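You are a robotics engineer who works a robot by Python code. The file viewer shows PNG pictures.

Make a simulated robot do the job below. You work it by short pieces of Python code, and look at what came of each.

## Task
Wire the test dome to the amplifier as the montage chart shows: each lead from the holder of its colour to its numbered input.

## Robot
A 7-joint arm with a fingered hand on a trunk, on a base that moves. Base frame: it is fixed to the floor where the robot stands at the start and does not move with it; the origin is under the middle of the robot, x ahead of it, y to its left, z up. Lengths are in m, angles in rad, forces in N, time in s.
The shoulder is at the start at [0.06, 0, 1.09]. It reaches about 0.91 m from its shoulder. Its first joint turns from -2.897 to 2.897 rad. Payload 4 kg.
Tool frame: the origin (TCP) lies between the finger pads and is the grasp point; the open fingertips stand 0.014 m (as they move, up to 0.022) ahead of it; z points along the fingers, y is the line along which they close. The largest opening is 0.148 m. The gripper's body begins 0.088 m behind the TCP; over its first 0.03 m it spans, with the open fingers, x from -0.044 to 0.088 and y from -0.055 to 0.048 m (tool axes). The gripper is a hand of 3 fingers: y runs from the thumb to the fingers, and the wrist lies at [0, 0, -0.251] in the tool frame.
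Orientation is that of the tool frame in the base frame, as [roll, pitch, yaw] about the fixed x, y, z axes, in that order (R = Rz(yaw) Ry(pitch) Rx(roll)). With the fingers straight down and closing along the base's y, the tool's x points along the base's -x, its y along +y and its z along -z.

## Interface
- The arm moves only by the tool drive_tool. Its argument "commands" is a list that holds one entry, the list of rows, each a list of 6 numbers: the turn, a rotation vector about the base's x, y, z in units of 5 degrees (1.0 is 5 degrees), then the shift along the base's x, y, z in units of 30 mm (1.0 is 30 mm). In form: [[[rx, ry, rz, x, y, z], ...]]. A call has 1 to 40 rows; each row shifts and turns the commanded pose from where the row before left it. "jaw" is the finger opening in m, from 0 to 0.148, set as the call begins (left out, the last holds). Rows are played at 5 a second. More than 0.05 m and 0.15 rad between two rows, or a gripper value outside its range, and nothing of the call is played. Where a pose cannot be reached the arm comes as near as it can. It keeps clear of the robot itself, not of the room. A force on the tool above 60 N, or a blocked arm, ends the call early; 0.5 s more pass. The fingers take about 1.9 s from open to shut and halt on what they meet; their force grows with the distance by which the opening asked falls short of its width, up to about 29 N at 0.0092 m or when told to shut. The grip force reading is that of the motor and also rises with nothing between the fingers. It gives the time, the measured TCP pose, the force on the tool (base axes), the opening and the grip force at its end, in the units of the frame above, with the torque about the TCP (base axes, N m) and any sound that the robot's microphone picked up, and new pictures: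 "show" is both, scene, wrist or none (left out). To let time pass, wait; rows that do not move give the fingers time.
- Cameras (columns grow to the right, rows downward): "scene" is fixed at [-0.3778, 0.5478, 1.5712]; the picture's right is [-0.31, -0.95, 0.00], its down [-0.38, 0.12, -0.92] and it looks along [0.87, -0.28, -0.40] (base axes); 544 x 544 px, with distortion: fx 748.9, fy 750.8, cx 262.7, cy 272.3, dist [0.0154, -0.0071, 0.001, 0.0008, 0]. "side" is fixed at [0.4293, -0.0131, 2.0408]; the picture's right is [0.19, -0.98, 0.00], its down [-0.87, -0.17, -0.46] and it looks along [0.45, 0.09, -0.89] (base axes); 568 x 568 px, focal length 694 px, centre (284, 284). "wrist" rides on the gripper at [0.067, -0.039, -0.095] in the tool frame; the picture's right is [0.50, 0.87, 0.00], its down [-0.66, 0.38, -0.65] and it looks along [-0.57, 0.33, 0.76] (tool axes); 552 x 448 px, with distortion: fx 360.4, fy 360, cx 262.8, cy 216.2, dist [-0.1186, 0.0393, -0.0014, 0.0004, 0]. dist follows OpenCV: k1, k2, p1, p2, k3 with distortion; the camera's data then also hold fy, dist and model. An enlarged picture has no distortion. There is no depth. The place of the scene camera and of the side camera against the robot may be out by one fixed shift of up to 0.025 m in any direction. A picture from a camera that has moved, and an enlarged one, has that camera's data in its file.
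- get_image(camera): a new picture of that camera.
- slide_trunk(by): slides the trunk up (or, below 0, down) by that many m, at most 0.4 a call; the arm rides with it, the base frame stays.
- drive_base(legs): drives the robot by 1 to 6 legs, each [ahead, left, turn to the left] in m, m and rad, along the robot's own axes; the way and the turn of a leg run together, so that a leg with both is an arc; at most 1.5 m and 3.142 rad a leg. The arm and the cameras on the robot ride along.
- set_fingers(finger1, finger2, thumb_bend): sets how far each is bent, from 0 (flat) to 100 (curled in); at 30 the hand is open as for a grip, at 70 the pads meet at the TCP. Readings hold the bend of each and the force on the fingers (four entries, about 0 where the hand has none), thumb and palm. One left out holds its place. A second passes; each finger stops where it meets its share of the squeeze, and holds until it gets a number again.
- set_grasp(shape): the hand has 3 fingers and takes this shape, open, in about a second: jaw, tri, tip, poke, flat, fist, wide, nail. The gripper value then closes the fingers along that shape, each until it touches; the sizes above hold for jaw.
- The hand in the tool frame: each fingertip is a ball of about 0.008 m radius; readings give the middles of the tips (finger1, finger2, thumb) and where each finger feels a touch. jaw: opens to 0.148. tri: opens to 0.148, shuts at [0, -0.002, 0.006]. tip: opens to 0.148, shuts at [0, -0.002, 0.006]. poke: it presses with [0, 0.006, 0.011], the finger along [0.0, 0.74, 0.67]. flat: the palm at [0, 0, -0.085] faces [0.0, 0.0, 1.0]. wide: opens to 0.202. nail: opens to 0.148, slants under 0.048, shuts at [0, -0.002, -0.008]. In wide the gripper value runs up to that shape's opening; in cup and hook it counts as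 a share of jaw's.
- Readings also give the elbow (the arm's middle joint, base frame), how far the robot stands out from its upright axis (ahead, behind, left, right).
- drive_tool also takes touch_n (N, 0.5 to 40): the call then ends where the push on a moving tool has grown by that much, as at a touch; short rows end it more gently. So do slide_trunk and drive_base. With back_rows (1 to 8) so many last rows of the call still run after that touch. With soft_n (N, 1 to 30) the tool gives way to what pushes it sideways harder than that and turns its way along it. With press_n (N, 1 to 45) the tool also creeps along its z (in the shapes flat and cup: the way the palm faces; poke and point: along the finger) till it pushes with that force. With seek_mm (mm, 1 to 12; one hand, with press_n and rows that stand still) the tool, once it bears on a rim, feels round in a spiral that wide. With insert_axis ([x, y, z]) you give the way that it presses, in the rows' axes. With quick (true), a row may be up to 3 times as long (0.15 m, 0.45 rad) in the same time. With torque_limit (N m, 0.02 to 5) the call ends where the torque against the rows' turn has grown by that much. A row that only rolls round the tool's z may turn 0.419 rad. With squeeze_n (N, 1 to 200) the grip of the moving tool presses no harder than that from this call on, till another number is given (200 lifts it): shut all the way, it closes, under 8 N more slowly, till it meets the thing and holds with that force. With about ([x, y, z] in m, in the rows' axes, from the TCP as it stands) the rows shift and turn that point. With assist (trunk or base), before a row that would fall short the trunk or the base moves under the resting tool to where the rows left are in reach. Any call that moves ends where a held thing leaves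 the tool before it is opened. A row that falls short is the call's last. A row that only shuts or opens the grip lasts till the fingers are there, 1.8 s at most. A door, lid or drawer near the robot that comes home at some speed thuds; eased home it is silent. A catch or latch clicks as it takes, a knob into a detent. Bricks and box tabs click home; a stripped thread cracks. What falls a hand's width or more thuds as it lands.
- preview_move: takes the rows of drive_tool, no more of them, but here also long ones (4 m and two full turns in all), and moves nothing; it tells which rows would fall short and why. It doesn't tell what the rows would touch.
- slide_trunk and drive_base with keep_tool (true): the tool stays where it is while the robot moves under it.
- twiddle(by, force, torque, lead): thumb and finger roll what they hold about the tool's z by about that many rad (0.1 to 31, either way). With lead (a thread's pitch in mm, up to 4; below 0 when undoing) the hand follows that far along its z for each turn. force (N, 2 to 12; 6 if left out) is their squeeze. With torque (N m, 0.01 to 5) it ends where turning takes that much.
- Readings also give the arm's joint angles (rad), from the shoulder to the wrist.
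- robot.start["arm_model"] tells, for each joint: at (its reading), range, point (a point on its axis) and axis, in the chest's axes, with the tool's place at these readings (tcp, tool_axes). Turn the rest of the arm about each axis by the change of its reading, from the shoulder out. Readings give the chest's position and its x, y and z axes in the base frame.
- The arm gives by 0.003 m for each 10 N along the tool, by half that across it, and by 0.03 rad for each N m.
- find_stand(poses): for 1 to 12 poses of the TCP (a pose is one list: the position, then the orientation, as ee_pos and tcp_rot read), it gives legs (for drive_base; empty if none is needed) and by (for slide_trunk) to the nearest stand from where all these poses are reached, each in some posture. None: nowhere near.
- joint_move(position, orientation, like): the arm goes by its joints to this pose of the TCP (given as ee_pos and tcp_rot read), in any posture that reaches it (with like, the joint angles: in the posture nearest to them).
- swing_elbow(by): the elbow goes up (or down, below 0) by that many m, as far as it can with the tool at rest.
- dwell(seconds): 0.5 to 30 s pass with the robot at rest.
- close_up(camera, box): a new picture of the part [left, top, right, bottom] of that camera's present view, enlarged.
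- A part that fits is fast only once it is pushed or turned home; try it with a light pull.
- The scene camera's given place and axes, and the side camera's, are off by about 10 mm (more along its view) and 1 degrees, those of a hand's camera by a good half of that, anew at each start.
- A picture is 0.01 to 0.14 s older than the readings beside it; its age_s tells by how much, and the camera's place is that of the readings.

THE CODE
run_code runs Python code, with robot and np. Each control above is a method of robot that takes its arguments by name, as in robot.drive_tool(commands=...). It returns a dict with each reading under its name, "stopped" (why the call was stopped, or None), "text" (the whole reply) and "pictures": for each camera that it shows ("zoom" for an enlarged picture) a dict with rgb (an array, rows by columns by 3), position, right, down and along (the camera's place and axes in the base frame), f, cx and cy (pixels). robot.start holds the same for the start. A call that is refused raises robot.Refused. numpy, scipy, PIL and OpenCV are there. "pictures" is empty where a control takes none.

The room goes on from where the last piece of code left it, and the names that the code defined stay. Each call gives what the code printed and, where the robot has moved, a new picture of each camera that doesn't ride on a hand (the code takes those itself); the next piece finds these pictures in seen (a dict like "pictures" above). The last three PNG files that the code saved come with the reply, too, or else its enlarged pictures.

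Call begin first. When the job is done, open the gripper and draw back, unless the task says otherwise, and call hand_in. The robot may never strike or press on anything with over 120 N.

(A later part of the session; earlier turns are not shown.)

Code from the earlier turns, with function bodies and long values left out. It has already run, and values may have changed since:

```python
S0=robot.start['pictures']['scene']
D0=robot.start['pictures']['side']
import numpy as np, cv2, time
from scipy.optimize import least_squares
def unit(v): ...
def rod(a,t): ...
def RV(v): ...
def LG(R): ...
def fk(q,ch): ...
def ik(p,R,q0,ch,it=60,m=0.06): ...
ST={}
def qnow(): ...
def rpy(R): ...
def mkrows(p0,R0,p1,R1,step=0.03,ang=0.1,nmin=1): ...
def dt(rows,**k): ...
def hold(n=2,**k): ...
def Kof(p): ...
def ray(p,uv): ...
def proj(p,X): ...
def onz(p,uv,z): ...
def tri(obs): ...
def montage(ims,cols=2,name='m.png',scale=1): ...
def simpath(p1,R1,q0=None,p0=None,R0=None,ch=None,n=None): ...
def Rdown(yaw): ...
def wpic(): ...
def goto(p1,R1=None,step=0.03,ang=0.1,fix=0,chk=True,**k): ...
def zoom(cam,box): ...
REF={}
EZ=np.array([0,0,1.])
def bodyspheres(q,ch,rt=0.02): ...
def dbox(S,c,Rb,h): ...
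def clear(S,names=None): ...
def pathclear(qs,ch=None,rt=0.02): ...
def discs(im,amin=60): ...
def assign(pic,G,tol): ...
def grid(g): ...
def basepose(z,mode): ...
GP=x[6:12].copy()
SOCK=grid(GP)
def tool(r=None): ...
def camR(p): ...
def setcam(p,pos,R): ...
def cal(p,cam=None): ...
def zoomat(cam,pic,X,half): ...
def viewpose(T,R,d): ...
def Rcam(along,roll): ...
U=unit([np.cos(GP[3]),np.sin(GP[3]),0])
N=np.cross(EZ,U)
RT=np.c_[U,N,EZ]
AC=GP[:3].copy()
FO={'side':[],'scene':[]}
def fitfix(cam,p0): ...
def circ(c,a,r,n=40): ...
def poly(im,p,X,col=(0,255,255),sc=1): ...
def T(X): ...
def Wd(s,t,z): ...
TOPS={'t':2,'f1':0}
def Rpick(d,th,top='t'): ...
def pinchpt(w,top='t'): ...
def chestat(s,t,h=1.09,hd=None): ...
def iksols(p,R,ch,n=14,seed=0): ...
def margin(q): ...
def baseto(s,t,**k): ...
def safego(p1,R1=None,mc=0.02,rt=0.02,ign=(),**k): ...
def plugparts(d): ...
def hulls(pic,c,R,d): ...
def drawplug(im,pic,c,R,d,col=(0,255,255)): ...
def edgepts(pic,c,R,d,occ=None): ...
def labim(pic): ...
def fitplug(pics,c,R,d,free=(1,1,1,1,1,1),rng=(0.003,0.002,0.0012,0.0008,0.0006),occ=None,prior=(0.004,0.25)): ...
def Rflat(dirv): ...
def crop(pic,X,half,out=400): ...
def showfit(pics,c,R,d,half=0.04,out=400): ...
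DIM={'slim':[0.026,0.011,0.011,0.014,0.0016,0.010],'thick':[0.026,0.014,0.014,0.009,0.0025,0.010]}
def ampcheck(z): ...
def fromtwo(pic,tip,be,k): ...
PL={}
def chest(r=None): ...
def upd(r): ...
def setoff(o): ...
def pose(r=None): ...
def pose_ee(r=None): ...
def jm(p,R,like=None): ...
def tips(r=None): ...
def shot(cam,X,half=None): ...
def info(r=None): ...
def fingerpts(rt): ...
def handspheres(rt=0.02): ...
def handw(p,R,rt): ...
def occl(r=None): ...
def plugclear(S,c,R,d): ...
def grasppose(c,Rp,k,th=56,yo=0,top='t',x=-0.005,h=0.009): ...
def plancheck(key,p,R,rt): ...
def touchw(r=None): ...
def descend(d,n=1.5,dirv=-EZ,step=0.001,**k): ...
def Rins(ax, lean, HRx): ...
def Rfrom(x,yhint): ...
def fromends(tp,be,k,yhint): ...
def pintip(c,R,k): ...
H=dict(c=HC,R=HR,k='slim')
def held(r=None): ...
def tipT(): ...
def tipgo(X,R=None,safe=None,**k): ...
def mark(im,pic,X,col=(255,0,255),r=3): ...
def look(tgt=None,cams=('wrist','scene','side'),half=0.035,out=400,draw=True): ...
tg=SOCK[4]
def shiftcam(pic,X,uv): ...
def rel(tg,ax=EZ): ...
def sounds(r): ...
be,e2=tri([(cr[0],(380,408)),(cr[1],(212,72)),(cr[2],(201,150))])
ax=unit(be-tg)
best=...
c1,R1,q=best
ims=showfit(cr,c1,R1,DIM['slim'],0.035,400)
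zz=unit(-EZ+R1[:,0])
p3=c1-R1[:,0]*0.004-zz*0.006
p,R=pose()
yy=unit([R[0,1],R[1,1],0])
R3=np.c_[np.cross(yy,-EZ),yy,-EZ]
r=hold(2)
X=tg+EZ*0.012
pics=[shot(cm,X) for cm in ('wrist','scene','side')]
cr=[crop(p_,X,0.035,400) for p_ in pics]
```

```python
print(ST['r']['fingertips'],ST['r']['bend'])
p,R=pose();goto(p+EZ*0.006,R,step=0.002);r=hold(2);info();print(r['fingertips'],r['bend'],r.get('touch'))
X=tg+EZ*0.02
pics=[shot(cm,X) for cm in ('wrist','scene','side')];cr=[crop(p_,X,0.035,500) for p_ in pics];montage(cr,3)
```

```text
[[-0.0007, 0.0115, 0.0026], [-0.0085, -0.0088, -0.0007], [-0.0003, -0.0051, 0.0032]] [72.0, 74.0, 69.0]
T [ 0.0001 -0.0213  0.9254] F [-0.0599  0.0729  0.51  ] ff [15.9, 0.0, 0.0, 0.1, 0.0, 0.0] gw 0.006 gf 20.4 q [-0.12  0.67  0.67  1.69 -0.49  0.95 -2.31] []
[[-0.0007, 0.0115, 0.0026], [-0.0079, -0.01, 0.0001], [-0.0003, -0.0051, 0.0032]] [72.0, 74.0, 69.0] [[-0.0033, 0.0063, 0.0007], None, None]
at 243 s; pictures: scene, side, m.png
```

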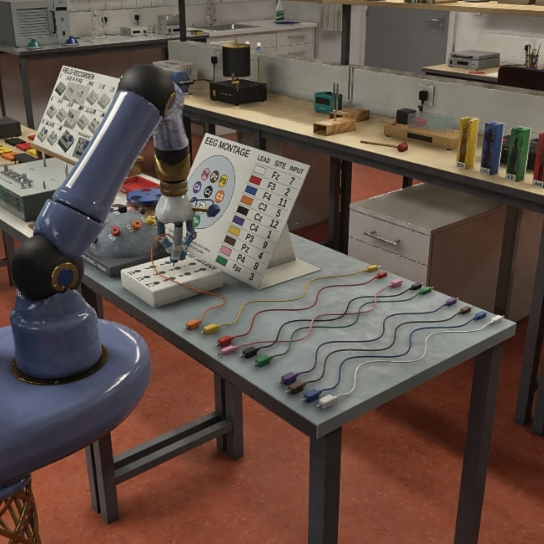

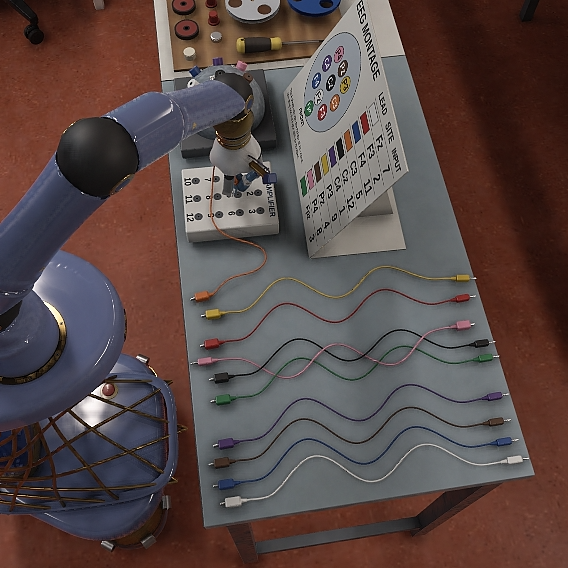

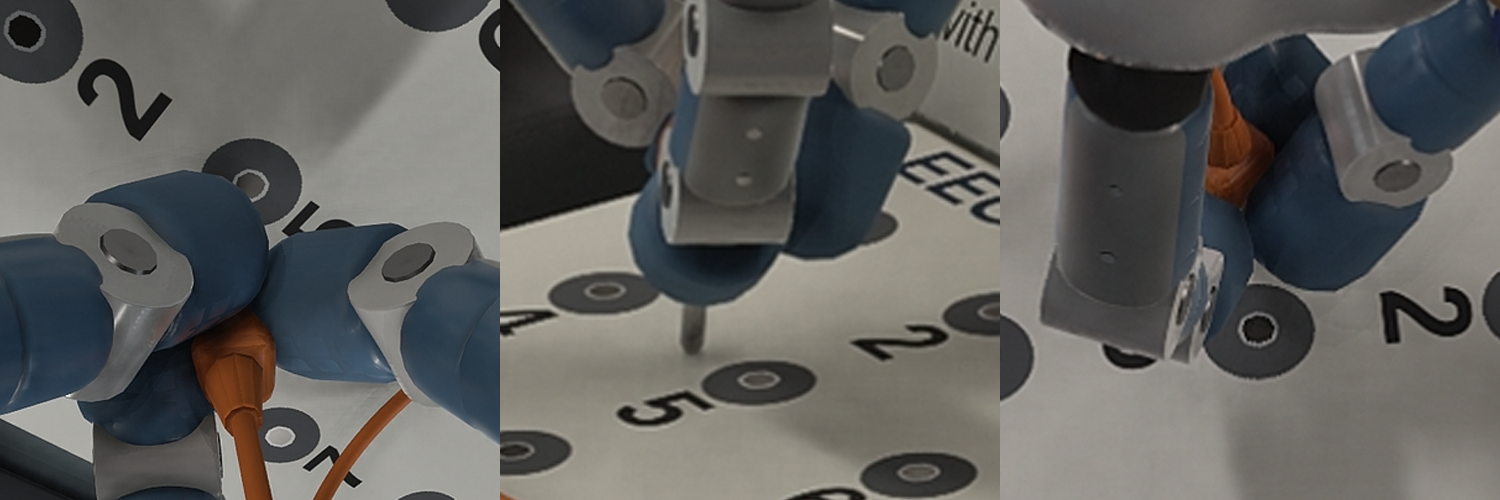

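```python
lib=r'''
def intool(pic):
    p,R=tool(pic['r']);return setcam(pic,R.T@(pic['position']-p),R.T@camR(pic))
def toworld(pic,r=None):
    p,R=tool(r);return setcam(pic,p+R@pic['position'],R@camR(pic))
'''
open('lib4.py','a').write(lib);exec(lib)
A=[intool(o) for o in cr]
p,R=pose();goto(p+EZ*0.02,R,step=0.01);goto(p+EZ*0.02,rod(EZ,-1.0)@R,ang=0.08);r=hold(2);info();print(r['fingertips'])
X=pose()[0]-EZ*0.01
pics=[shot(cm,X) for cm in ('wrist','scene','side')];cr=[crop(p_,X,0.035,500) for p_ in pics];montage(cr,3)
B=[intool(o) for o in cr]
```

```text
T [ 0.0006 -0.0205  0.9451] F [-0.4176 -0.0814 -0.37  ] ff [15.8, 0.0, 0.0, 0.0, 0.0, 0.0] gw 0.006 gf 19.9 q [-0.26  0.59  0.47  1.67 -0.3   0.96 -1.45] []
[[-0.0007, 0.0115, 0.0026], [-0.0079, -0.01, 0.0001], [-0.0003, -0.0051, 0.0032]]
at 248 s; pictures: scene, side, m.png
```

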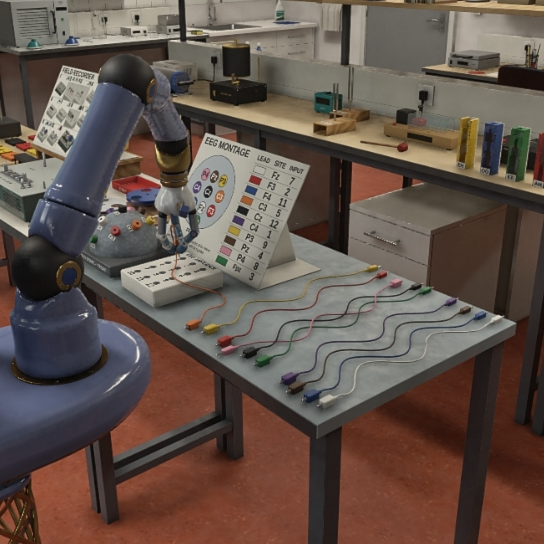

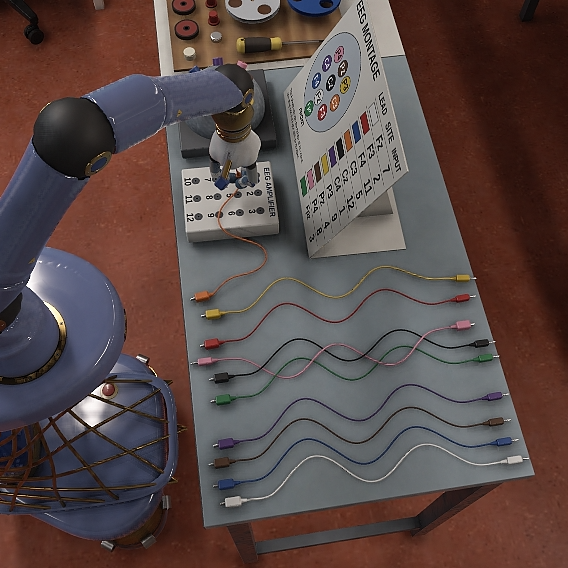

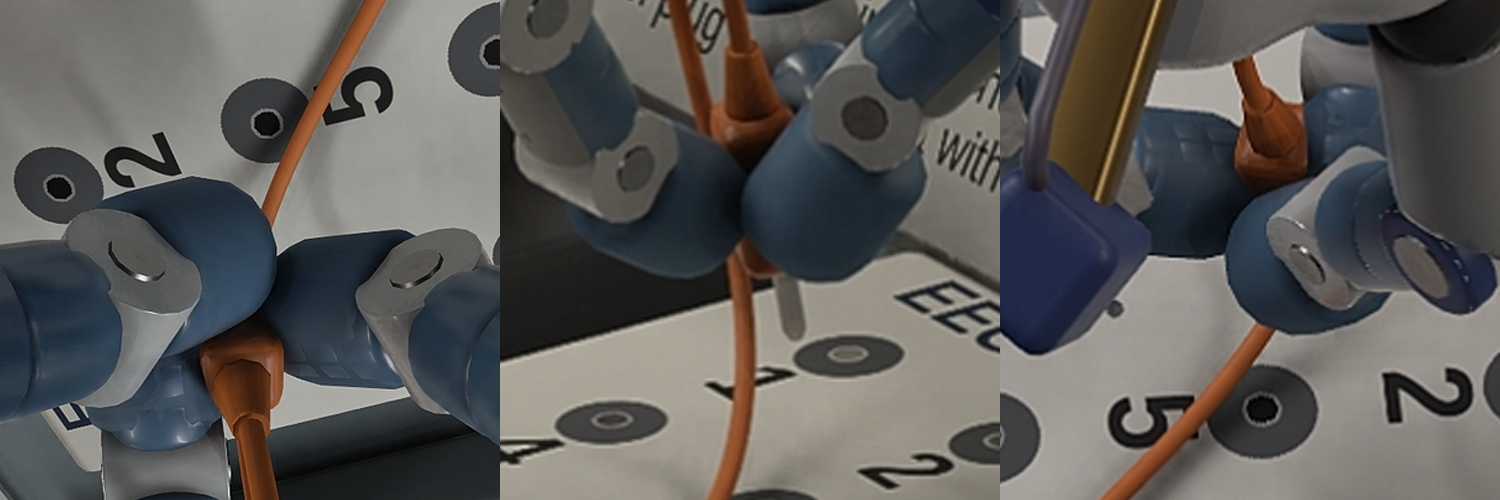

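```python
tp,e1=tri([(A[1],(192,354)),(B[1],(296,338))]);be,e2=tri([(B[0],(252,420)),(B[1],(239,50)),(B[2],(256,93))]);print(tp,be,e1,e2,np.linalg.norm(tp-be))
H['c'],H['R']=fromends(tp,be,'slim',np.array([1.,0,0]));print(H['R'][:,0])
def Ralign(R,ax):
    a=R@H['R'][:,0];b=-unit(ax);v=np.cross(a,b);s=np.linalg.norm(v);return RV(v/max(s,1e-9)*np.arctan2(s,a@b))@R
R4=Ralign(rod(EZ,0.9)@pose()[1],EZ)
tipgo(tg+EZ*0.015,R4,ang=0.08);tipgo(tg+EZ*0.003,R4,fix=2,step=0.004);r=hold(2);info();print(rel(tg))
pics,cr,ims=look(tg,out=500);montage(ims,3)
```

```text
[-0.0169 -0.0005  0.0304] [-0.006   0.0031 -0.0174] [0.0004, 0.0004] [0.0012, 0.001, 0.0006] 0.04910093088928393
[-0.2226 -0.0726  0.9722]
T [-0.0088 -0.0224  0.9326] F [-0.1931 -0.104  -0.38  ] ff [15.6, 0.0, 0.1, 0.0, 0.0, 0.0] gw 0.006 gf 19.9 q [-0.27  0.76  0.58  1.49 -0.54  1.25 -2.18] []
(array([ 0.9, -0.2,  2.9]), 2.9, 0.1)
at 253 s; pictures: scene, side, m.png
```

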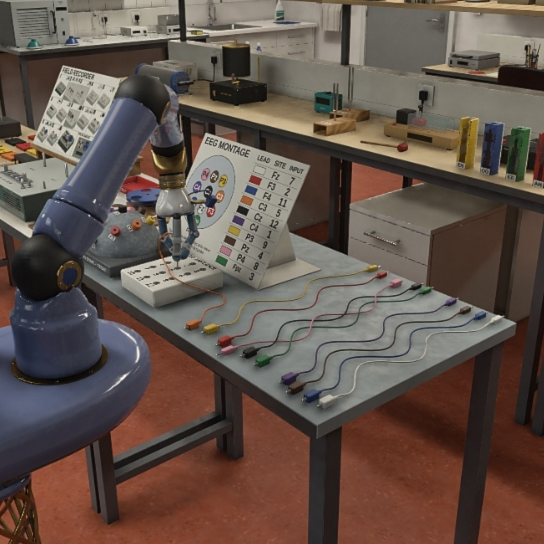

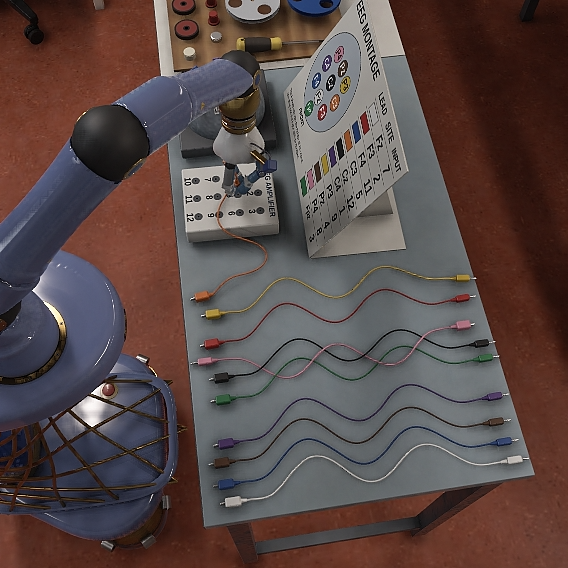

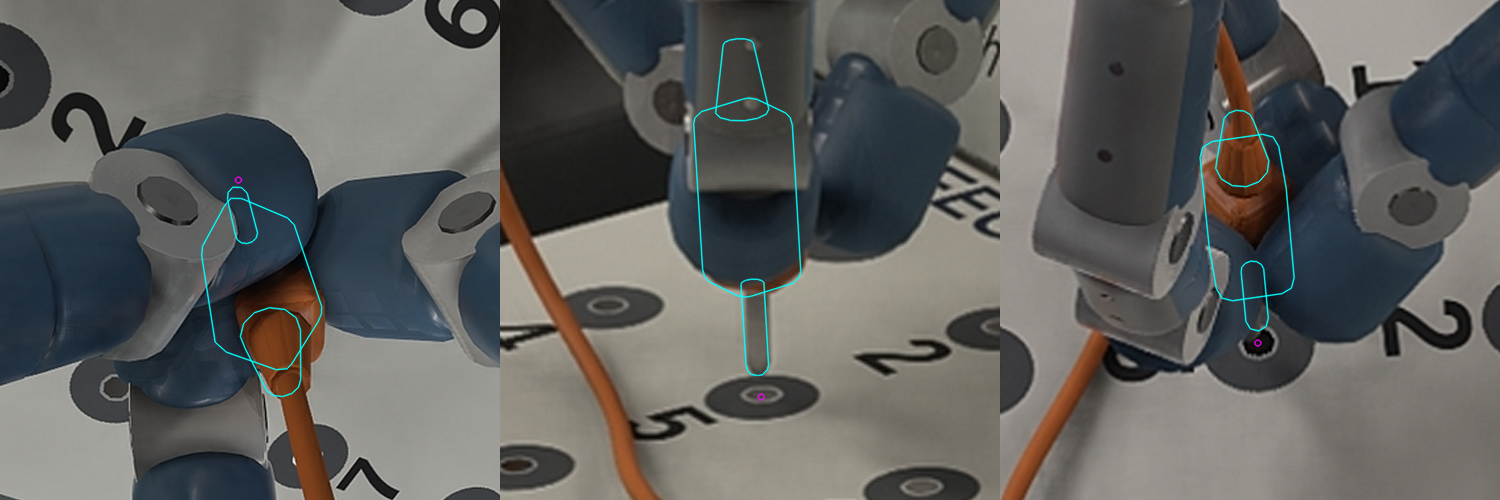

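```python
def push(tg,ax,step,fmax,n,depth=0.02):
    for i in range(n):
        f0=np.array(ST['r']['wrist_force'])@ax
        r=descend(step,float(np.clip(fmax-f0,1.5,40)),dirv=-ax);F=np.array(r['wrist_force'])
        print(rel(tg,ax),'Fax %.1f lat %.1f'%(F@ax,np.linalg.norm(F-ax*(F@ax))),r['finger forces'][:2],r['finger forces'][4],r['grip_width'],sounds(r),'stop' if r['stopped'] else '')
        if r['stopped'] or F@ax>fmax or rel(tg,ax)[1]<-depth*1000:break
push(tg,EZ,0.003,6,4)
pics,cr,ims=look(tg,out=500);montage(ims,3)
```

```text
(array([ 0.7, -0. , -0.3]), -0.3, 0.1) Fax 0.1 lat 0.6 [15.5, 0.0] 0.0 0.006 [] 
(array([ 0.3, -0.5, -2.7]), -2.7, 0.1) Fax 1.8 lat 0.6 [15.4, 0.1] 0.0 0.006 [] 
(array([ 0.8, -0.5, -6. ]), -6.0, 0.1) Fax 3.8 lat 1.7 [15.2, 0.0] 0.0 0.0059 [] 
(array([ 0.3,  0.3, -9.1]), -9.1, 0.0) Fax 2.4 lat 0.4 [15.2, 0.1] 0.0 0.0059 []
at 257 s; pictures: scene, side, m.png
```

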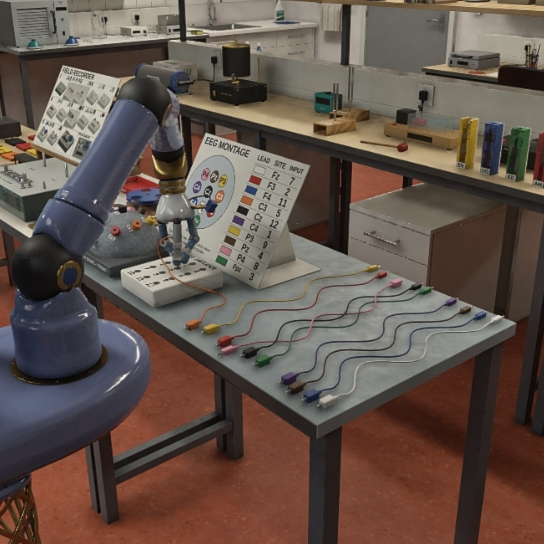

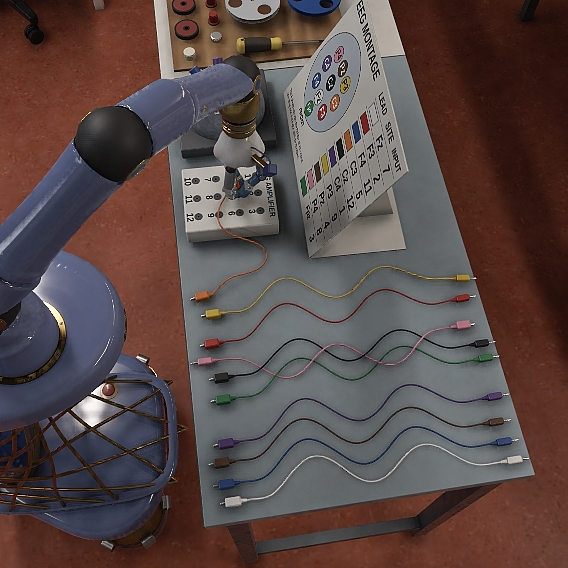

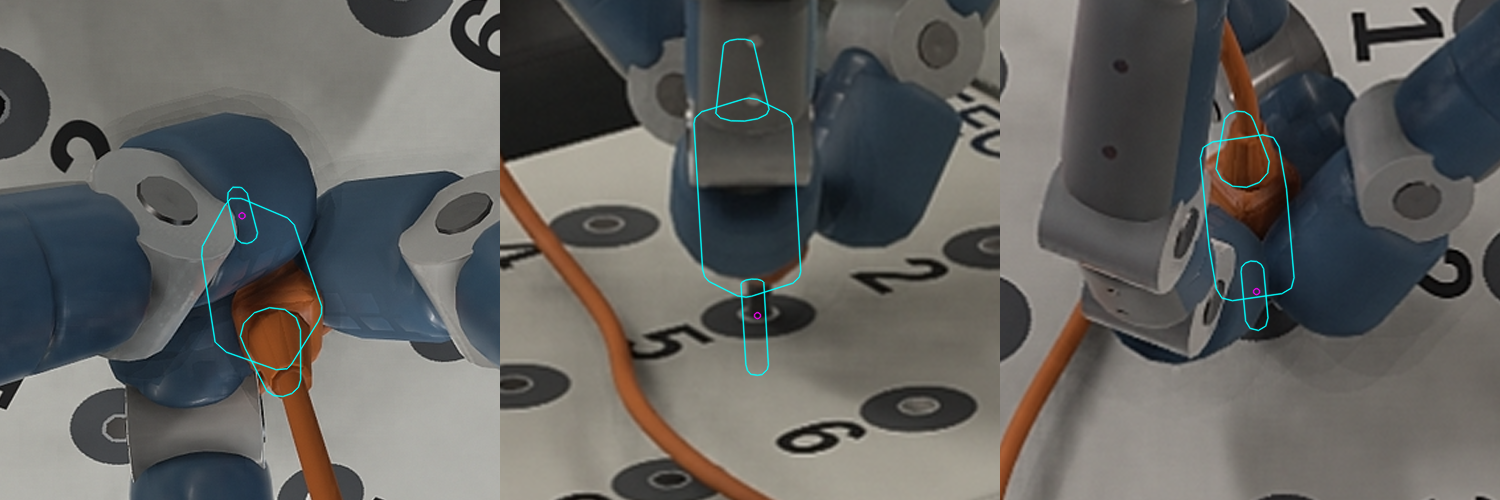

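```python
push(tg,EZ,0.002,12,7,depth=0.019)
r=hold(3);info();print(sounds(r),rel(tg))
pics,cr,ims=look(tg,out=500,draw=False);montage(ims,3)
```

```text
(array([ 0.1, -0.8, -9.1]), -9.1, 0.3) Fax 5.0 lat 2.6 [15.3, 0.0] 0.0 0.0059 [] 
(array([  0.6,  -0.6, -10.5]), -10.5, 0.3) Fax 7.6 lat 2.3 [15.5, 0.0] 0.1 0.0059 [] 
(array([  0.8,  -0.4, -13.4]), -13.4, 0.3) Fax 7.0 lat 2.1 [15.6, 0.0] 0.0 0.006 [] 
(array([  0.7,  -0.5, -14.9]), -14.9, 0.3) Fax 6.3 lat 1.6 [15.5, 0.1] 0.0 0.006 ['heard: snap'] 
(array([  1.2,   0.2, -16.7]), -16.7, 0.2) Fax 9.7 lat 3.4 [16.2, 0.0] 0.1 0.0061 [] 
(array([  0.5,  -0.8, -16. ]), -16.0, 0.4) Fax 2.5 lat 0.6 [15.9, 0.0] 0.1 0.0061 [] stop
T [-0.0094 -0.0219  0.9132] F [ 1.0459 -0.4038  3.73  ] ff [15.6, 0.0, 0.1, 0.0, 0.0, 0.1] gw 0.0061 gf 19.7 q [-0.27  0.78  0.57  1.52 -0.56  1.21 -2.16] []
[] (array([  0.4,   0.2, -16.5]), -16.5, 0.3)
at 264 s; pictures: scene, side, m.png
```

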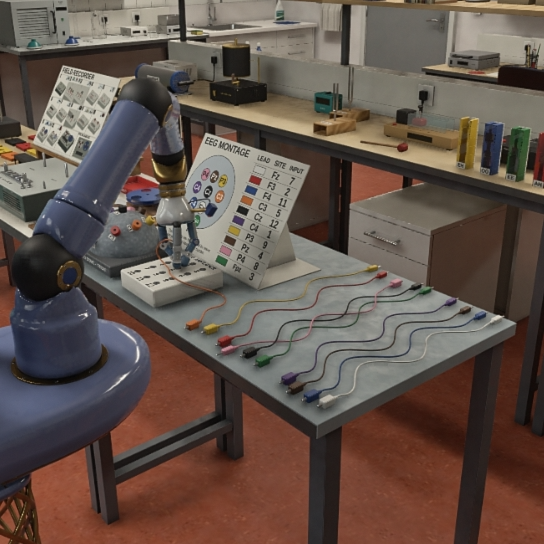

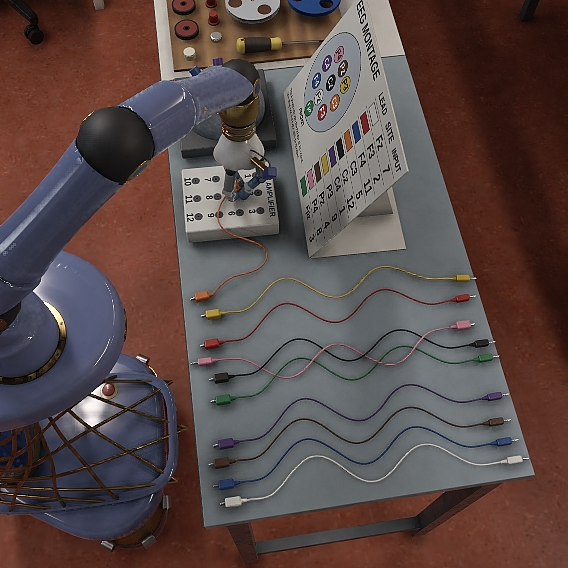

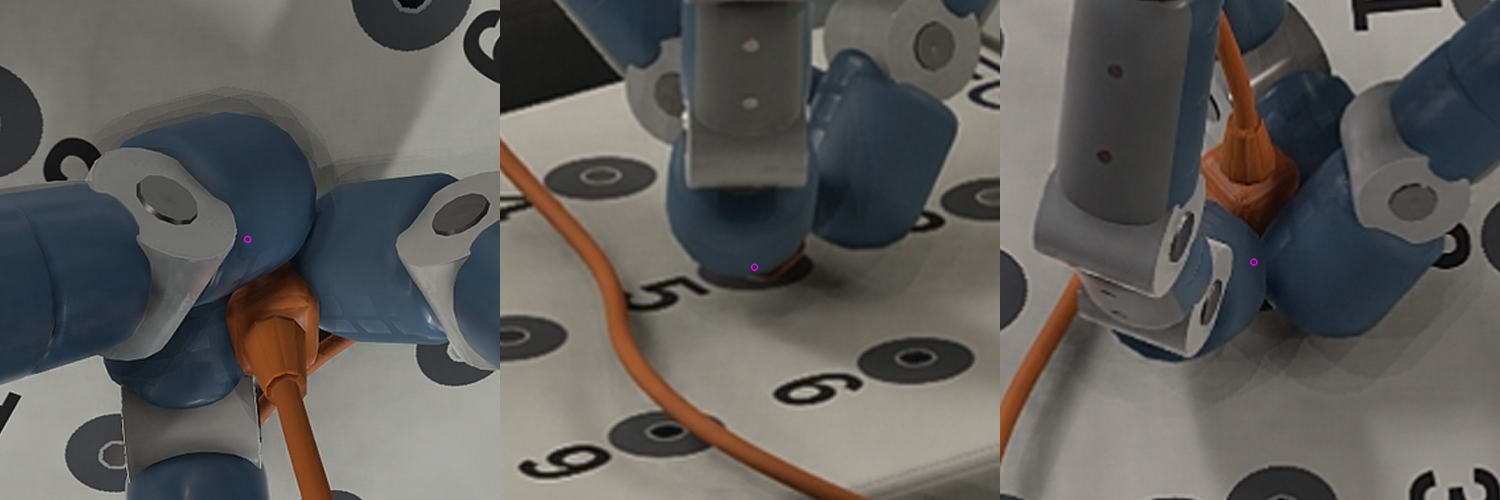

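```python
p,R=pose();goto(p+EZ*0.001,R);r=hold(4,jaw=0.02);info();print(r['fingertips'])
goto(pose()[0]+EZ*0.02,R,step=0.004,jaw=0.028);info()
goto(pose()[0]+EZ*0.10-N*0.02,R,step=0.015);info()
X=tg+EZ*0.03
montage([shot('wrist',X,230),shot('scene',X,60),shot('side',X,70)],3)
```

```text
T [-0.0091 -0.028   0.9133] F [ 2.5666 -8.2873  2.35  ] ff [0.0, 16.6, 0.0, 0.0, 0.0, 0.0] gw 0.0206 gf 0.0 q [-0.27  0.78  0.57  1.5  -0.56  1.21 -2.17] []
[[0.0167, 0.0094, 0.006], [-0.0206, 0.0027, 0.0059], [0.0002, -0.0184, 0.0062]]
T [-0.009  -0.0214  0.9325] F [ 1.7746  1.8305 -0.3   ] ff [0.1, 2.3, 0.0, 0.0, 0.0, 0.1] gw 0.0278 gf 0.0 q [-0.27  0.76  0.59  1.48 -0.54  1.26 -2.19] []
T [-0.0098 -0.0416  1.0343] F [-0.126   0.2532  0.    ] ff [0.1, 0.1, 0.1, 0.0, 0.0, 0.0] gw 0.0274 gf 0.1 q [-0.26  0.69  0.62  1.28 -0.49  1.51 -2.29] []
at 270 s; pictures: scene, side, m.png
```

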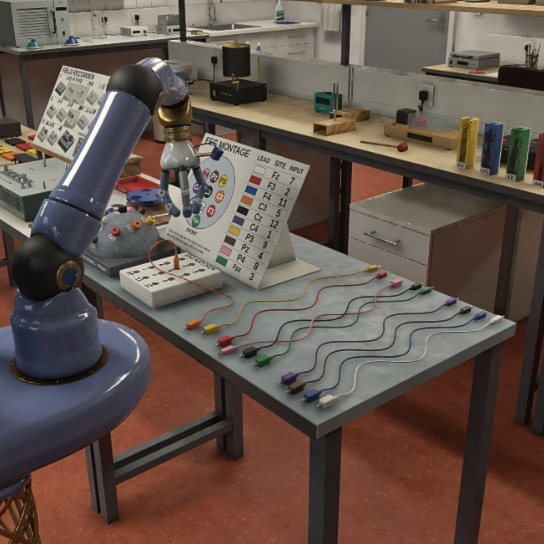

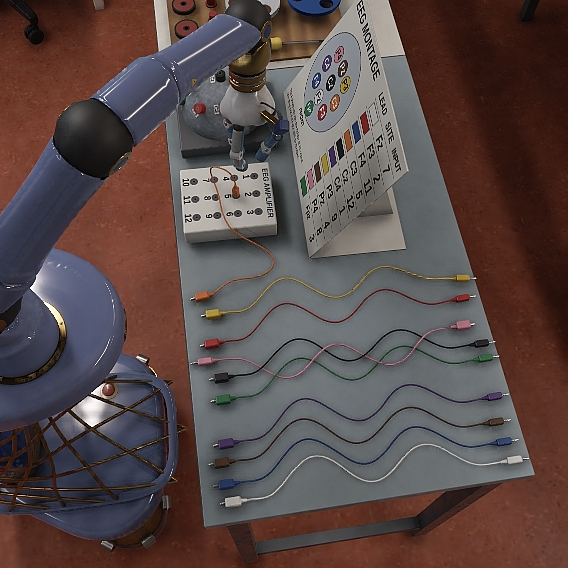

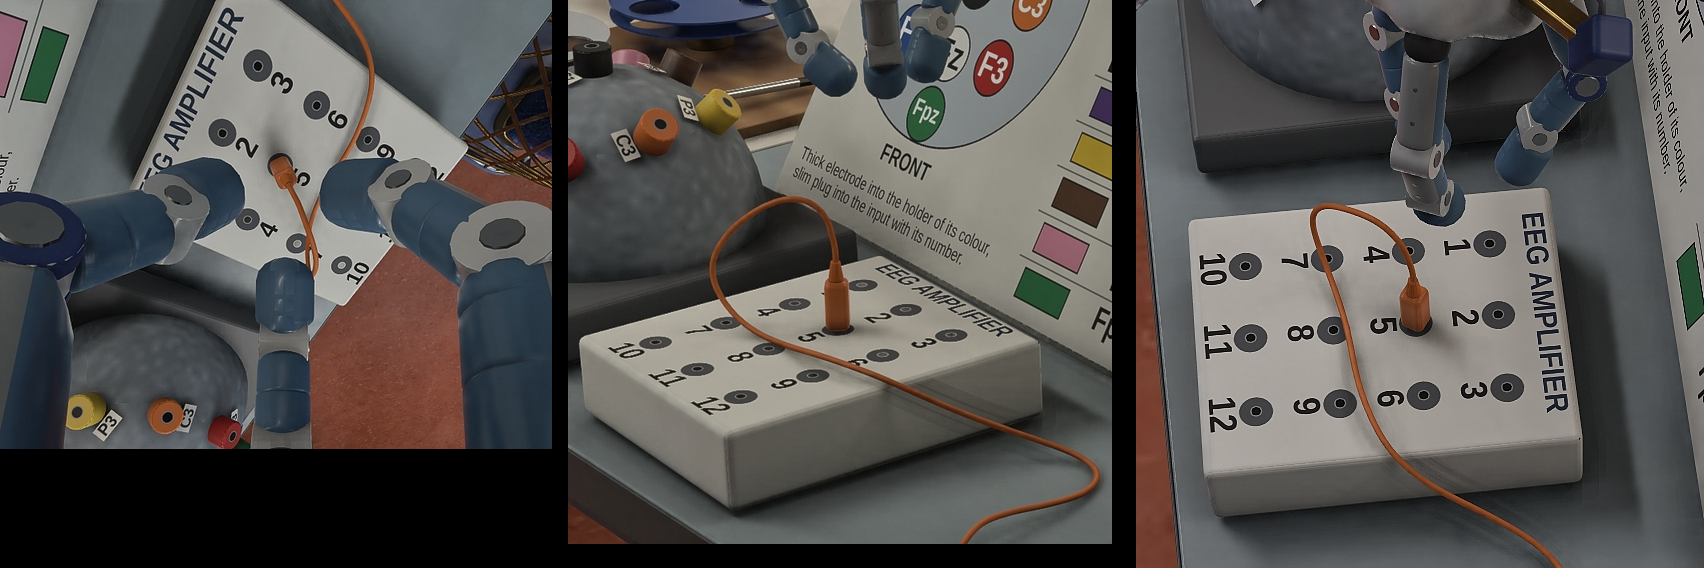

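```python
# refine fixed cameras with the plugs as they lay at the start
for (n,k),(c_,R_) in PL.items():
    if (n,k)==('orange','slim'):continue
    left=T(c_)[1]>0
    for ref in (['d_L1','s_L1'] if left else ['d_R1','s_R1']):
        pic=cal(REF[ref]);u=proj(pic,c_)[0]
        if min(u)<50 or max(u)>490:continue
        c2,R2_,q=fitplug([pic],c_,R_,DIM[k],free=(1,1,0,0,0,0),rng=(0.0015,0.001,0.0008,0.0006))
        if q>0.6 and np.linalg.norm(c2-c_)<0.003:FO[REF[ref]['cam']].append((REF[ref],proj(pic,c2)[0],c_));print(n,k,ref,(RT.T@(c2-c_)*1000).round(1),round(q,2))
fitfix('side',D0);fitfix('scene',S0);Sc=cal(S0,'scene');Dc=cal(D0,'side')
def remeasure_amp(pics,tol=0.012):
    global SOCK
    P=[];Q=[]
    for z in pics:
        for i,v in assign(z,SOCK,tol).items():P.append(onz(z,v[:2],GP[2]));Q.append(i)
    P=np.array(P);s=least_squares(lambda x:(grid(np.r_[x[:2],GP[2],x[2],GP[4:]])[Q]-P)[:,:2].ravel()/0.0004,[GP[0],GP[1],GP[3]],loss='soft_l1')
    SOCK=grid(np.r_[s.x[:2],GP[2],s.x[2],GP[4:]]);print('amp',len(Q),(T(SOCK.mean(0))*1000).round(1)[:2],'turn',round(np.degrees(s.x[2]-GP[3]),2),'res',round(s.fun.std()*0.4,2))
remeasure_amp([shot('side',AC,55)])
```

```text
pink slim d_L1 [0.5 0.8 0. ] 0.75
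pink slim s_L1 [0.2 1.2 0. ] 0.91
red thick d_L1 [0.3 0.7 0. ] 0.75
red thick s_L1 [-0.1  1.2  0. ] 0.89
black thick s_L1 [-0.2  1.8  0. ] 0.92
yellow thick d_L1 [0.3 0.4 0. ] 0.76
yellow thick s_L1 [0.3 0.7 0. ] 0.85
orange thick d_L1 [0.4 0.3 0. ] 0.81
orange thick s_L1 [0.4 0.3 0. ] 0.71
green thick s_L1 [-0.1  1.9  0. ] 0.8
red slim d_R1 [0.4 0.7 0. ] 0.71
red slim s_R1 [-0.2  2.   0. ] 0.88
yellow slim s_R1 [0.3 1.3 0. ] 0.83
pink thick s_R1 [-0.1  1.7  0. ] 0.84
black slim s_R1 [-0.5  2.3  0. ] 0.83
green slim s_R1 [-0.2  1.8  0. ] 0.76
side [ 0.0052 -0.0017  0.0037 -0.0207  0.0012 -0.01  ] 1.8196977650570147 0.6894262539408348
scene [-0.0081  0.001  -0.0099  0.0008  0.021   0.0175] 3.0900899479761392 0.7157324538282266
amp 8 [-1.4  3.5] turn -0.36 res 0.19
at 270 s; pictures: 410_zoom.png
```

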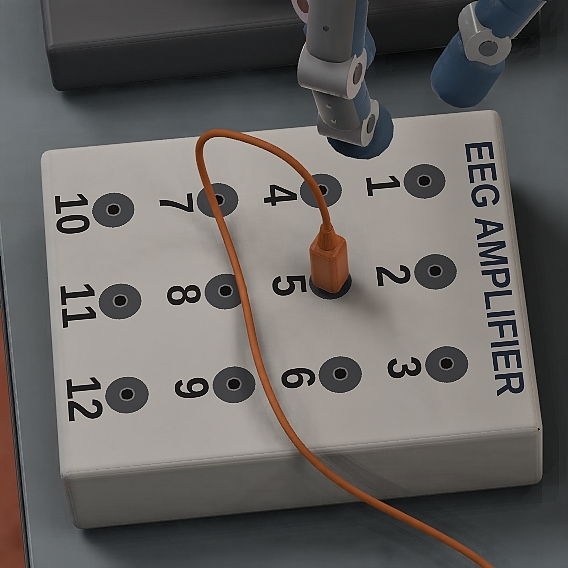

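```python
lib=r'''
def locate(key,cams=('side',),ang=(0,),rng=(0.003,0.002,0.001,0.0008,0.0006),free=(1,1,0,0,0,1)):
    c,R=PL[key];pics=[shot(cm,c) for cm in cams];best=None
    for a in ang:
        f=fitplug(pics,c,rod(EZ,a)@R,DIM[key[1]],free=free,rng=rng,occ=occl())
        if best is None or f[2]>best[2]:best=f
    c1,R1,q=best;PL[key]=(c1,R1)
    print(key,'at',T(c1),'moved',(RT.T@(c1-c)*1000).round(1),'dir',round(np.degrees(np.arctan2(*(RT.T@R1[:,0])[1::-1]))),'q',round(q,2))
    return showfit(pics,c1,R1,DIM[key[1]],0.04,360)
def sf(top,pinch,topb):
    b=[pinch]*3;b[TOPS[top]]=topb
    r=upd(robot.set_fingers(finger1=b[0],finger2=b[1],thumb_bend=b[2]))
    if r['stopped']:print('STOP',r['stopped'])
    return r
def pregrasp(key,top,th=57,yo=0,up=0.03,back=0.045):
    c,Rp=PL[key];pg,Rg=grasppose(c,Rp,key[1],th=th,yo=yo,top=top,x=-0.005,h=0.0085)
    print('check',plancheck(key,pg,Rg,0.019))
    return pg+EZ*up-Rp[:,0]*back,Rg
'''
open('lib4.py','a').write(lib);exec(lib)
key=('yellow','slim');ims=locate(key,ang=(-0.15,0))
p1,R1=pregrasp(key,'f1')
pm=Wd(-0.25,-0.15,1.06);Rm=RV(LG(R1@pose()[1].T)*0.3)@pose()[1]
qs,e=simpath(pm,Rm);print(qs[-1],e,pathclear(qs));qs,e=simpath(p1,R1,qs[-1]);print(qs[-1],e,pathclear(qs))
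montage(ims)
```

```text
('yellow', 'slim') at [-0.2155 -0.4298  0.8571] moved [ 1.7 -2.7  0. ] dir -97 q 0.83
check ({('red', 'slim'): np.float64(0.0035), ('orange', 'slim'): np.float64(-0.0102)}, {'table': 0.0007, 'chart': 0.001})
[ 0.3633  0.6228  0.9311  1.5272 -1.0098  1.3572 -2.942 ] 4.337256279015577e-05 {'table': 0.17, 'amp': 0.124, 'dome': 0.176, 'domebase': 0.195, 'chart': 0.094, 'chartfoot': 0.176, 'chartprop': 0.111, 'next': 0.408, 'nextchart': 0.542}
[-0.2466  1.0167 -0.1409  1.3441 -2.3237  0.244  -2.6332] 0.06156075810247854 {'table': 0.03, 'amp': 0.145, 'dome': 0.297, 'domebase': 0.293, 'chart': -0.009, 'chartfoot': 0.043, 'chartprop': 0.002, 'next': 0.512, 'nextchart': 0.689}
at 270 s; pictures: m.png
```

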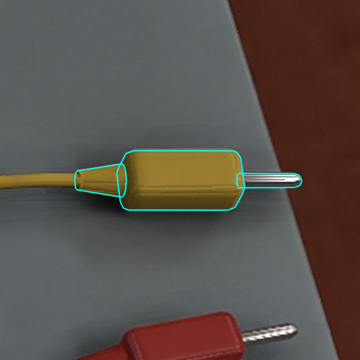

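```python
lib=r'''
def spin(a):
    p,R=pose();n=int(np.ceil(abs(a)/0.14));return dt([np.r_[R[:,2]*a/n/np.radians(5),0,0,0].tolist()]*n)
def yawof(R): return np.arctan2(R[1,0],R[0,0])
def upright(R):
    v=np.cross(R[:,2],-EZ);s=np.linalg.norm(v);return RV(v/max(s,1e-9)*np.arctan2(s,-R[2,2]))@R
def prespin(R1,q7lim=2.6,pm=None):
    # upright the hand at pm and spin it so that only a pitch is left to R1
    p,R=pose();pm=p if pm is None else pm
    safego(pm,upright(R));a=(yawof(pose()[1])-yawof(upright(R1))+np.pi)%(2*np.pi)-np.pi
    q7=qnow()[6];a=min([a,a+2*np.pi,a-2*np.pi],key=lambda x:abs(q7+x));spin(a)
'''
open('lib4.py','a').write(lib);exec(lib)
del PL['orange','slim']
p1,R1=pregrasp(key,'f1',yo=11)
safego(Wd(-0.12,-0.03,1.08))
prespin(R1,pm=Wd(-0.28,-0.1,1.04));info()
qs,e=simpath(p1,R1);print(qs[-1],e,pathclear(qs))
safego(p1,R1,mc=0.01,jaw=0.024);hold();info()
montage(locate(key,('wrist','side')))
```

```text
check ({('red', 'slim'): np.float64(-0.0022)}, {'table': 0.0007})
T [-0.2788 -0.1011  1.0396] F [ 0.8532 -0.2864  0.    ] ff [0.1, 0.0, 0.0, 0.0, 0.1, 0.0] gw 0.0274 gf 0.0 q [-0.12  0.42 -0.19  1.56  0.1   1.16  0.89] []
[-0.0338  0.9977  0.0876  1.3789  0.2134 -0.2354  0.784 ] 2.873744150202457e-05 {'table': 0.03, 'amp': 0.171, 'dome': 0.351, 'domebase': 0.324, 'chart': -0.001, 'chartfoot': 0.047, 'chartprop': 0.01, 'next': 0.525, 'nextchart': 0.72}
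Traceback (most recent call last):
  File "code54", line 20, in <module>
    safego(p1,R1,mc=0.01,jaw=0.024);hold();info()
    ~~~~~~^^^^^^^^^^^^^^^^^^^^^^^^^
RuntimeError: clearance {'table': 0.03, 'amp': 0.171, 'dome': 0.351, 'domebase': 0.324, 'chart': -0.001, 'chartfoot': 0.047, 'chartprop': 0.01, 'next': 0.525, 'nextchart': 0.72}
at 279 s; pictures: scene, side
```

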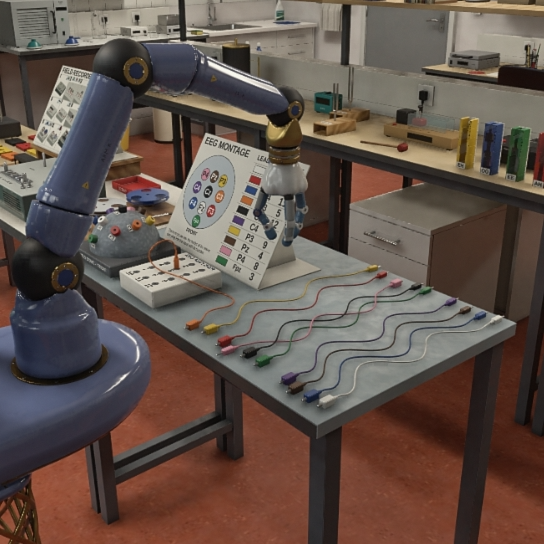

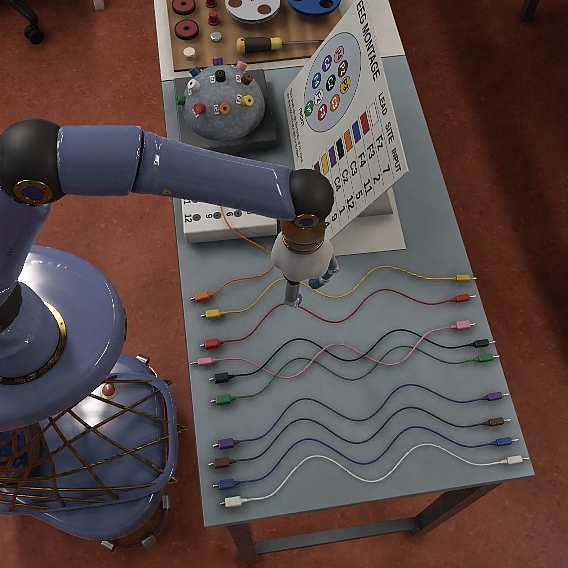

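```python
p1,R1=pregrasp(key,'f1',yo=11,back=0.035)
safego(p1-U*0.08+EZ*0.01,R1,mc=0.02,jaw=0.024);safego(p1,R1,mc=0.01);hold();info()
montage(locate(key,('wrist','side')))
```

```text
check ({('red', 'slim'): np.float64(-0.0022)}, {'table': 0.0007})
T [-0.2117 -0.3892  0.9012] F [ 0.2529 -0.0321  0.43  ] ff [0.0, 0.0, 0.1, 0.0, 0.0, 0.0] gw 0.0234 gf 0.1 q [ 0.04  1.03  0.2   1.33  0.37 -0.22  0.53] []
('yellow', 'slim') at [-0.2155 -0.4298  0.8571] moved [ 0.  -0.1  0. ] dir -97 q 0.79
at 283 s; pictures: scene, side, m.png
```

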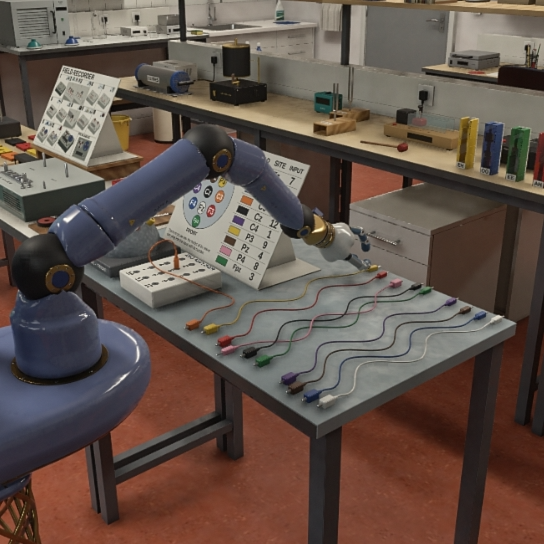

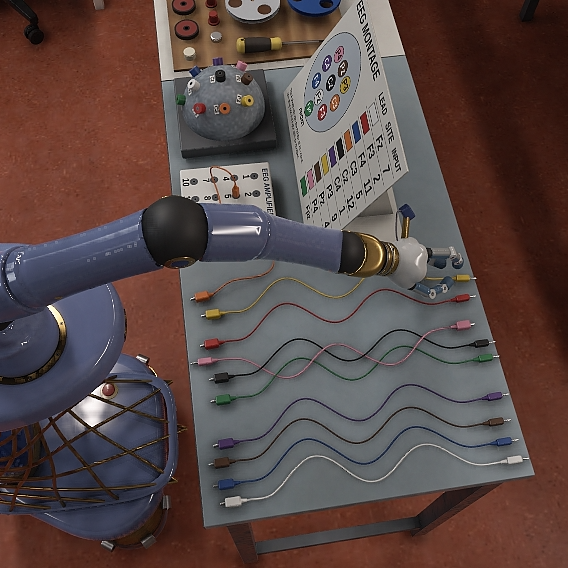

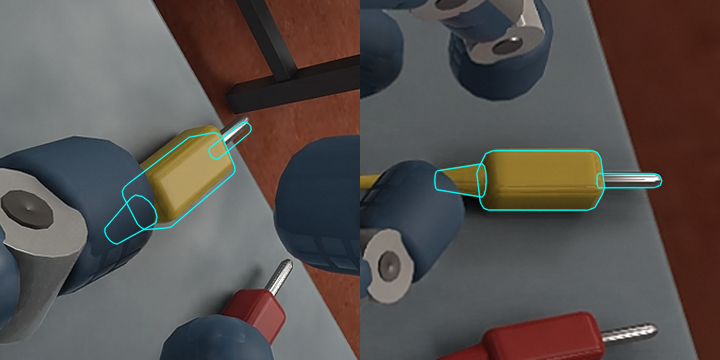

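```python
c,Rp=PL[key]
for yo in [2,4,6,8]:
    pg,Rg=grasppose(c,Rp,'slim',th=57,yo=yo,top='f1',x=-0.005,h=0.0085);print(yo,plancheck(key,pg,Rg,0.0185))
pg,Rg=grasppose(c+U*0.001,Rp,'slim',th=57,yo=4,top='f1',x=-0.005,h=0.0085)
safego(pg+EZ*0.014,Rg,mc=0.005,fix=2,jaw=0.021,step=0.01);hold(3);info()
r=descend(0.018,1.5);r=hold(2);info();print(touchw(),[T(t) for t in tips()])
montage([shot('wrist',c,130),shot('side',c)],3)
```

```text
2 ({('red', 'slim'): np.float64(0.003)}, {'table': 0.0009, 'chart': 0.0081})
4 ({('red', 'slim'): np.float64(0.0018)}, {'table': 0.0009, 'chart': 0.0154})
6 ({('red', 'slim'): np.float64(0.0007)}, {'table': 0.0009, 'chart': 0.0226})
8 ({('red', 'slim'): np.float64(-0.0004)}, {'table': 0.0009, 'chart': 0.0299})
T [-0.2134 -0.4236  0.8841] F [-0.1327  0.0762 -0.03  ] ff [0.0, 0.0, 0.0, 0.0, 0.0, 0.1] gw 0.0204 gf 0.0 q [-0.2   1.16 -0.17  1.08  0.73 -0.1   0.56] []
T [-0.213  -0.4235  0.8701] F [ 0.006  -0.1392  1.    ] ff [0.0, 0.1, 0.0, 0.0, 1.2, 0.1] gw 0.0196 gf 0.1 q [-0.19  1.19 -0.14  1.07  0.71 -0.12  0.55] []
[None, None, array([-0.1983, -0.4286,  0.85  ])] [array([-0.2142, -0.4385,  0.8826]), array([-0.2287, -0.4229,  0.8585]), array([-0.1972, -0.4242,  0.8591])]
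at 291 s; pictures: scene, side, m.png
```

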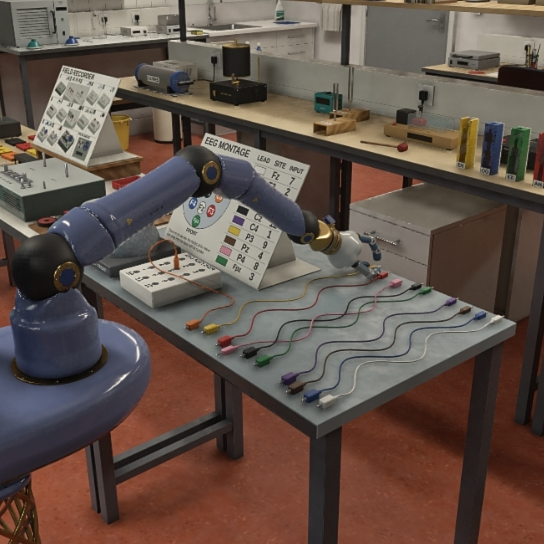

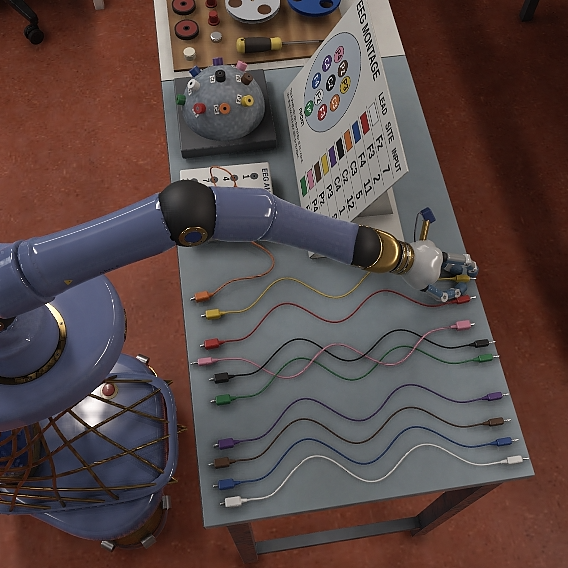

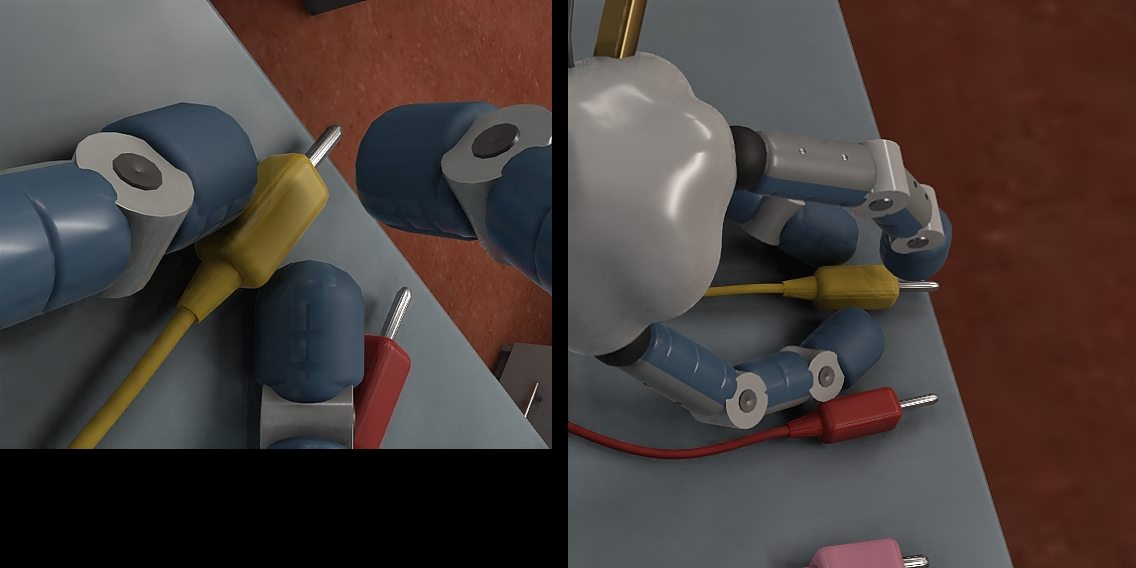

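```python
r=hold(3,jaw=0.015,squeeze_n=12);print(r['finger forces'],[T(t) for t in tips()])
r=descend(0.004,3.0);r=hold(2);info();print(touchw(),[T(t) for t in tips()])
r=sf('f1',73,66);r=hold(3);info();print(r['fingertips'],r['bend'],r.get('touch'),touchw())
pG,RG=pose()
goto(pG+EZ*0.015,RG,step=0.003);r=hold(2);info();print(r['fingertips'],r.get('touch'))
H=dict(k='slim',c=RG.T@(c+EZ*0.001-pG),R=RG.T@Rp)
pics,cr,ims=look(None,out=450);montage(ims,3)
```

```text
[0.0, 3.2, 0.0, 0.0, 3.2, 0.1] [array([-0.2141, -0.4304,  0.8748]), array([-0.2251, -0.4235,  0.8612]), array([-0.2004, -0.4249,  0.8602])]
T [-0.2138 -0.4235  0.8681] F [-0.3278  0.5003  1.85  ] ff [0.1, 2.1, 0.0, 0.0, 2.7, 0.0] gw 0.0144 gf 1.5 q [-0.18  1.2  -0.14  1.07  0.71 -0.12  0.55] []
[None, array([-0.2197, -0.4233,  0.8603]), array([-0.2076, -0.4255,  0.8583])] [array([-0.2136, -0.4327,  0.8744]), array([-0.2268, -0.4233,  0.8595]), array([-0.2011, -0.4246,  0.8596])]
T [-0.2127 -0.4234  0.8679] F [0.5032 0.2108 2.28  ] ff [0.1, 4.4, 0.1, 0.0, 6.3, 0.0] gw 0.0086 gf 5.5 q [-0.18  1.2  -0.13  1.07  0.71 -0.12  0.55] []
[[0.0127, 0.0078, 0.0048], [-0.0107, 0.0093, 0.0064], [-0.0007, -0.0117, 0.0066]] [66.0, 66.0, 69.0] [None, [-0.0079, 0.0046, 0.006], [-0.0029, -0.0087, 0.0102]] [None, array([-0.2207, -0.4256,  0.8608]), array([-0.2068, -0.4285,  0.8567])]
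T [-0.2133 -0.4241  0.8821] F [-0.0819  0.1646 -0.29  ] ff [0.0, 3.8, 0.0, 0.1, 3.9, 0.1] gw 0.0093 gf 4.4 q [-0.2   1.17 -0.16  1.08  0.73 -0.1   0.55] []
[[0.0127, 0.0078, 0.0048], [-0.0107, 0.0093, 0.0064], [0.0003, -0.0132, 0.0068]] [None, [-0.0081, 0.003, 0.0059], [-0.0033, -0.007, 0.0073]]
at 299 s; pictures: scene, side, m.png
```

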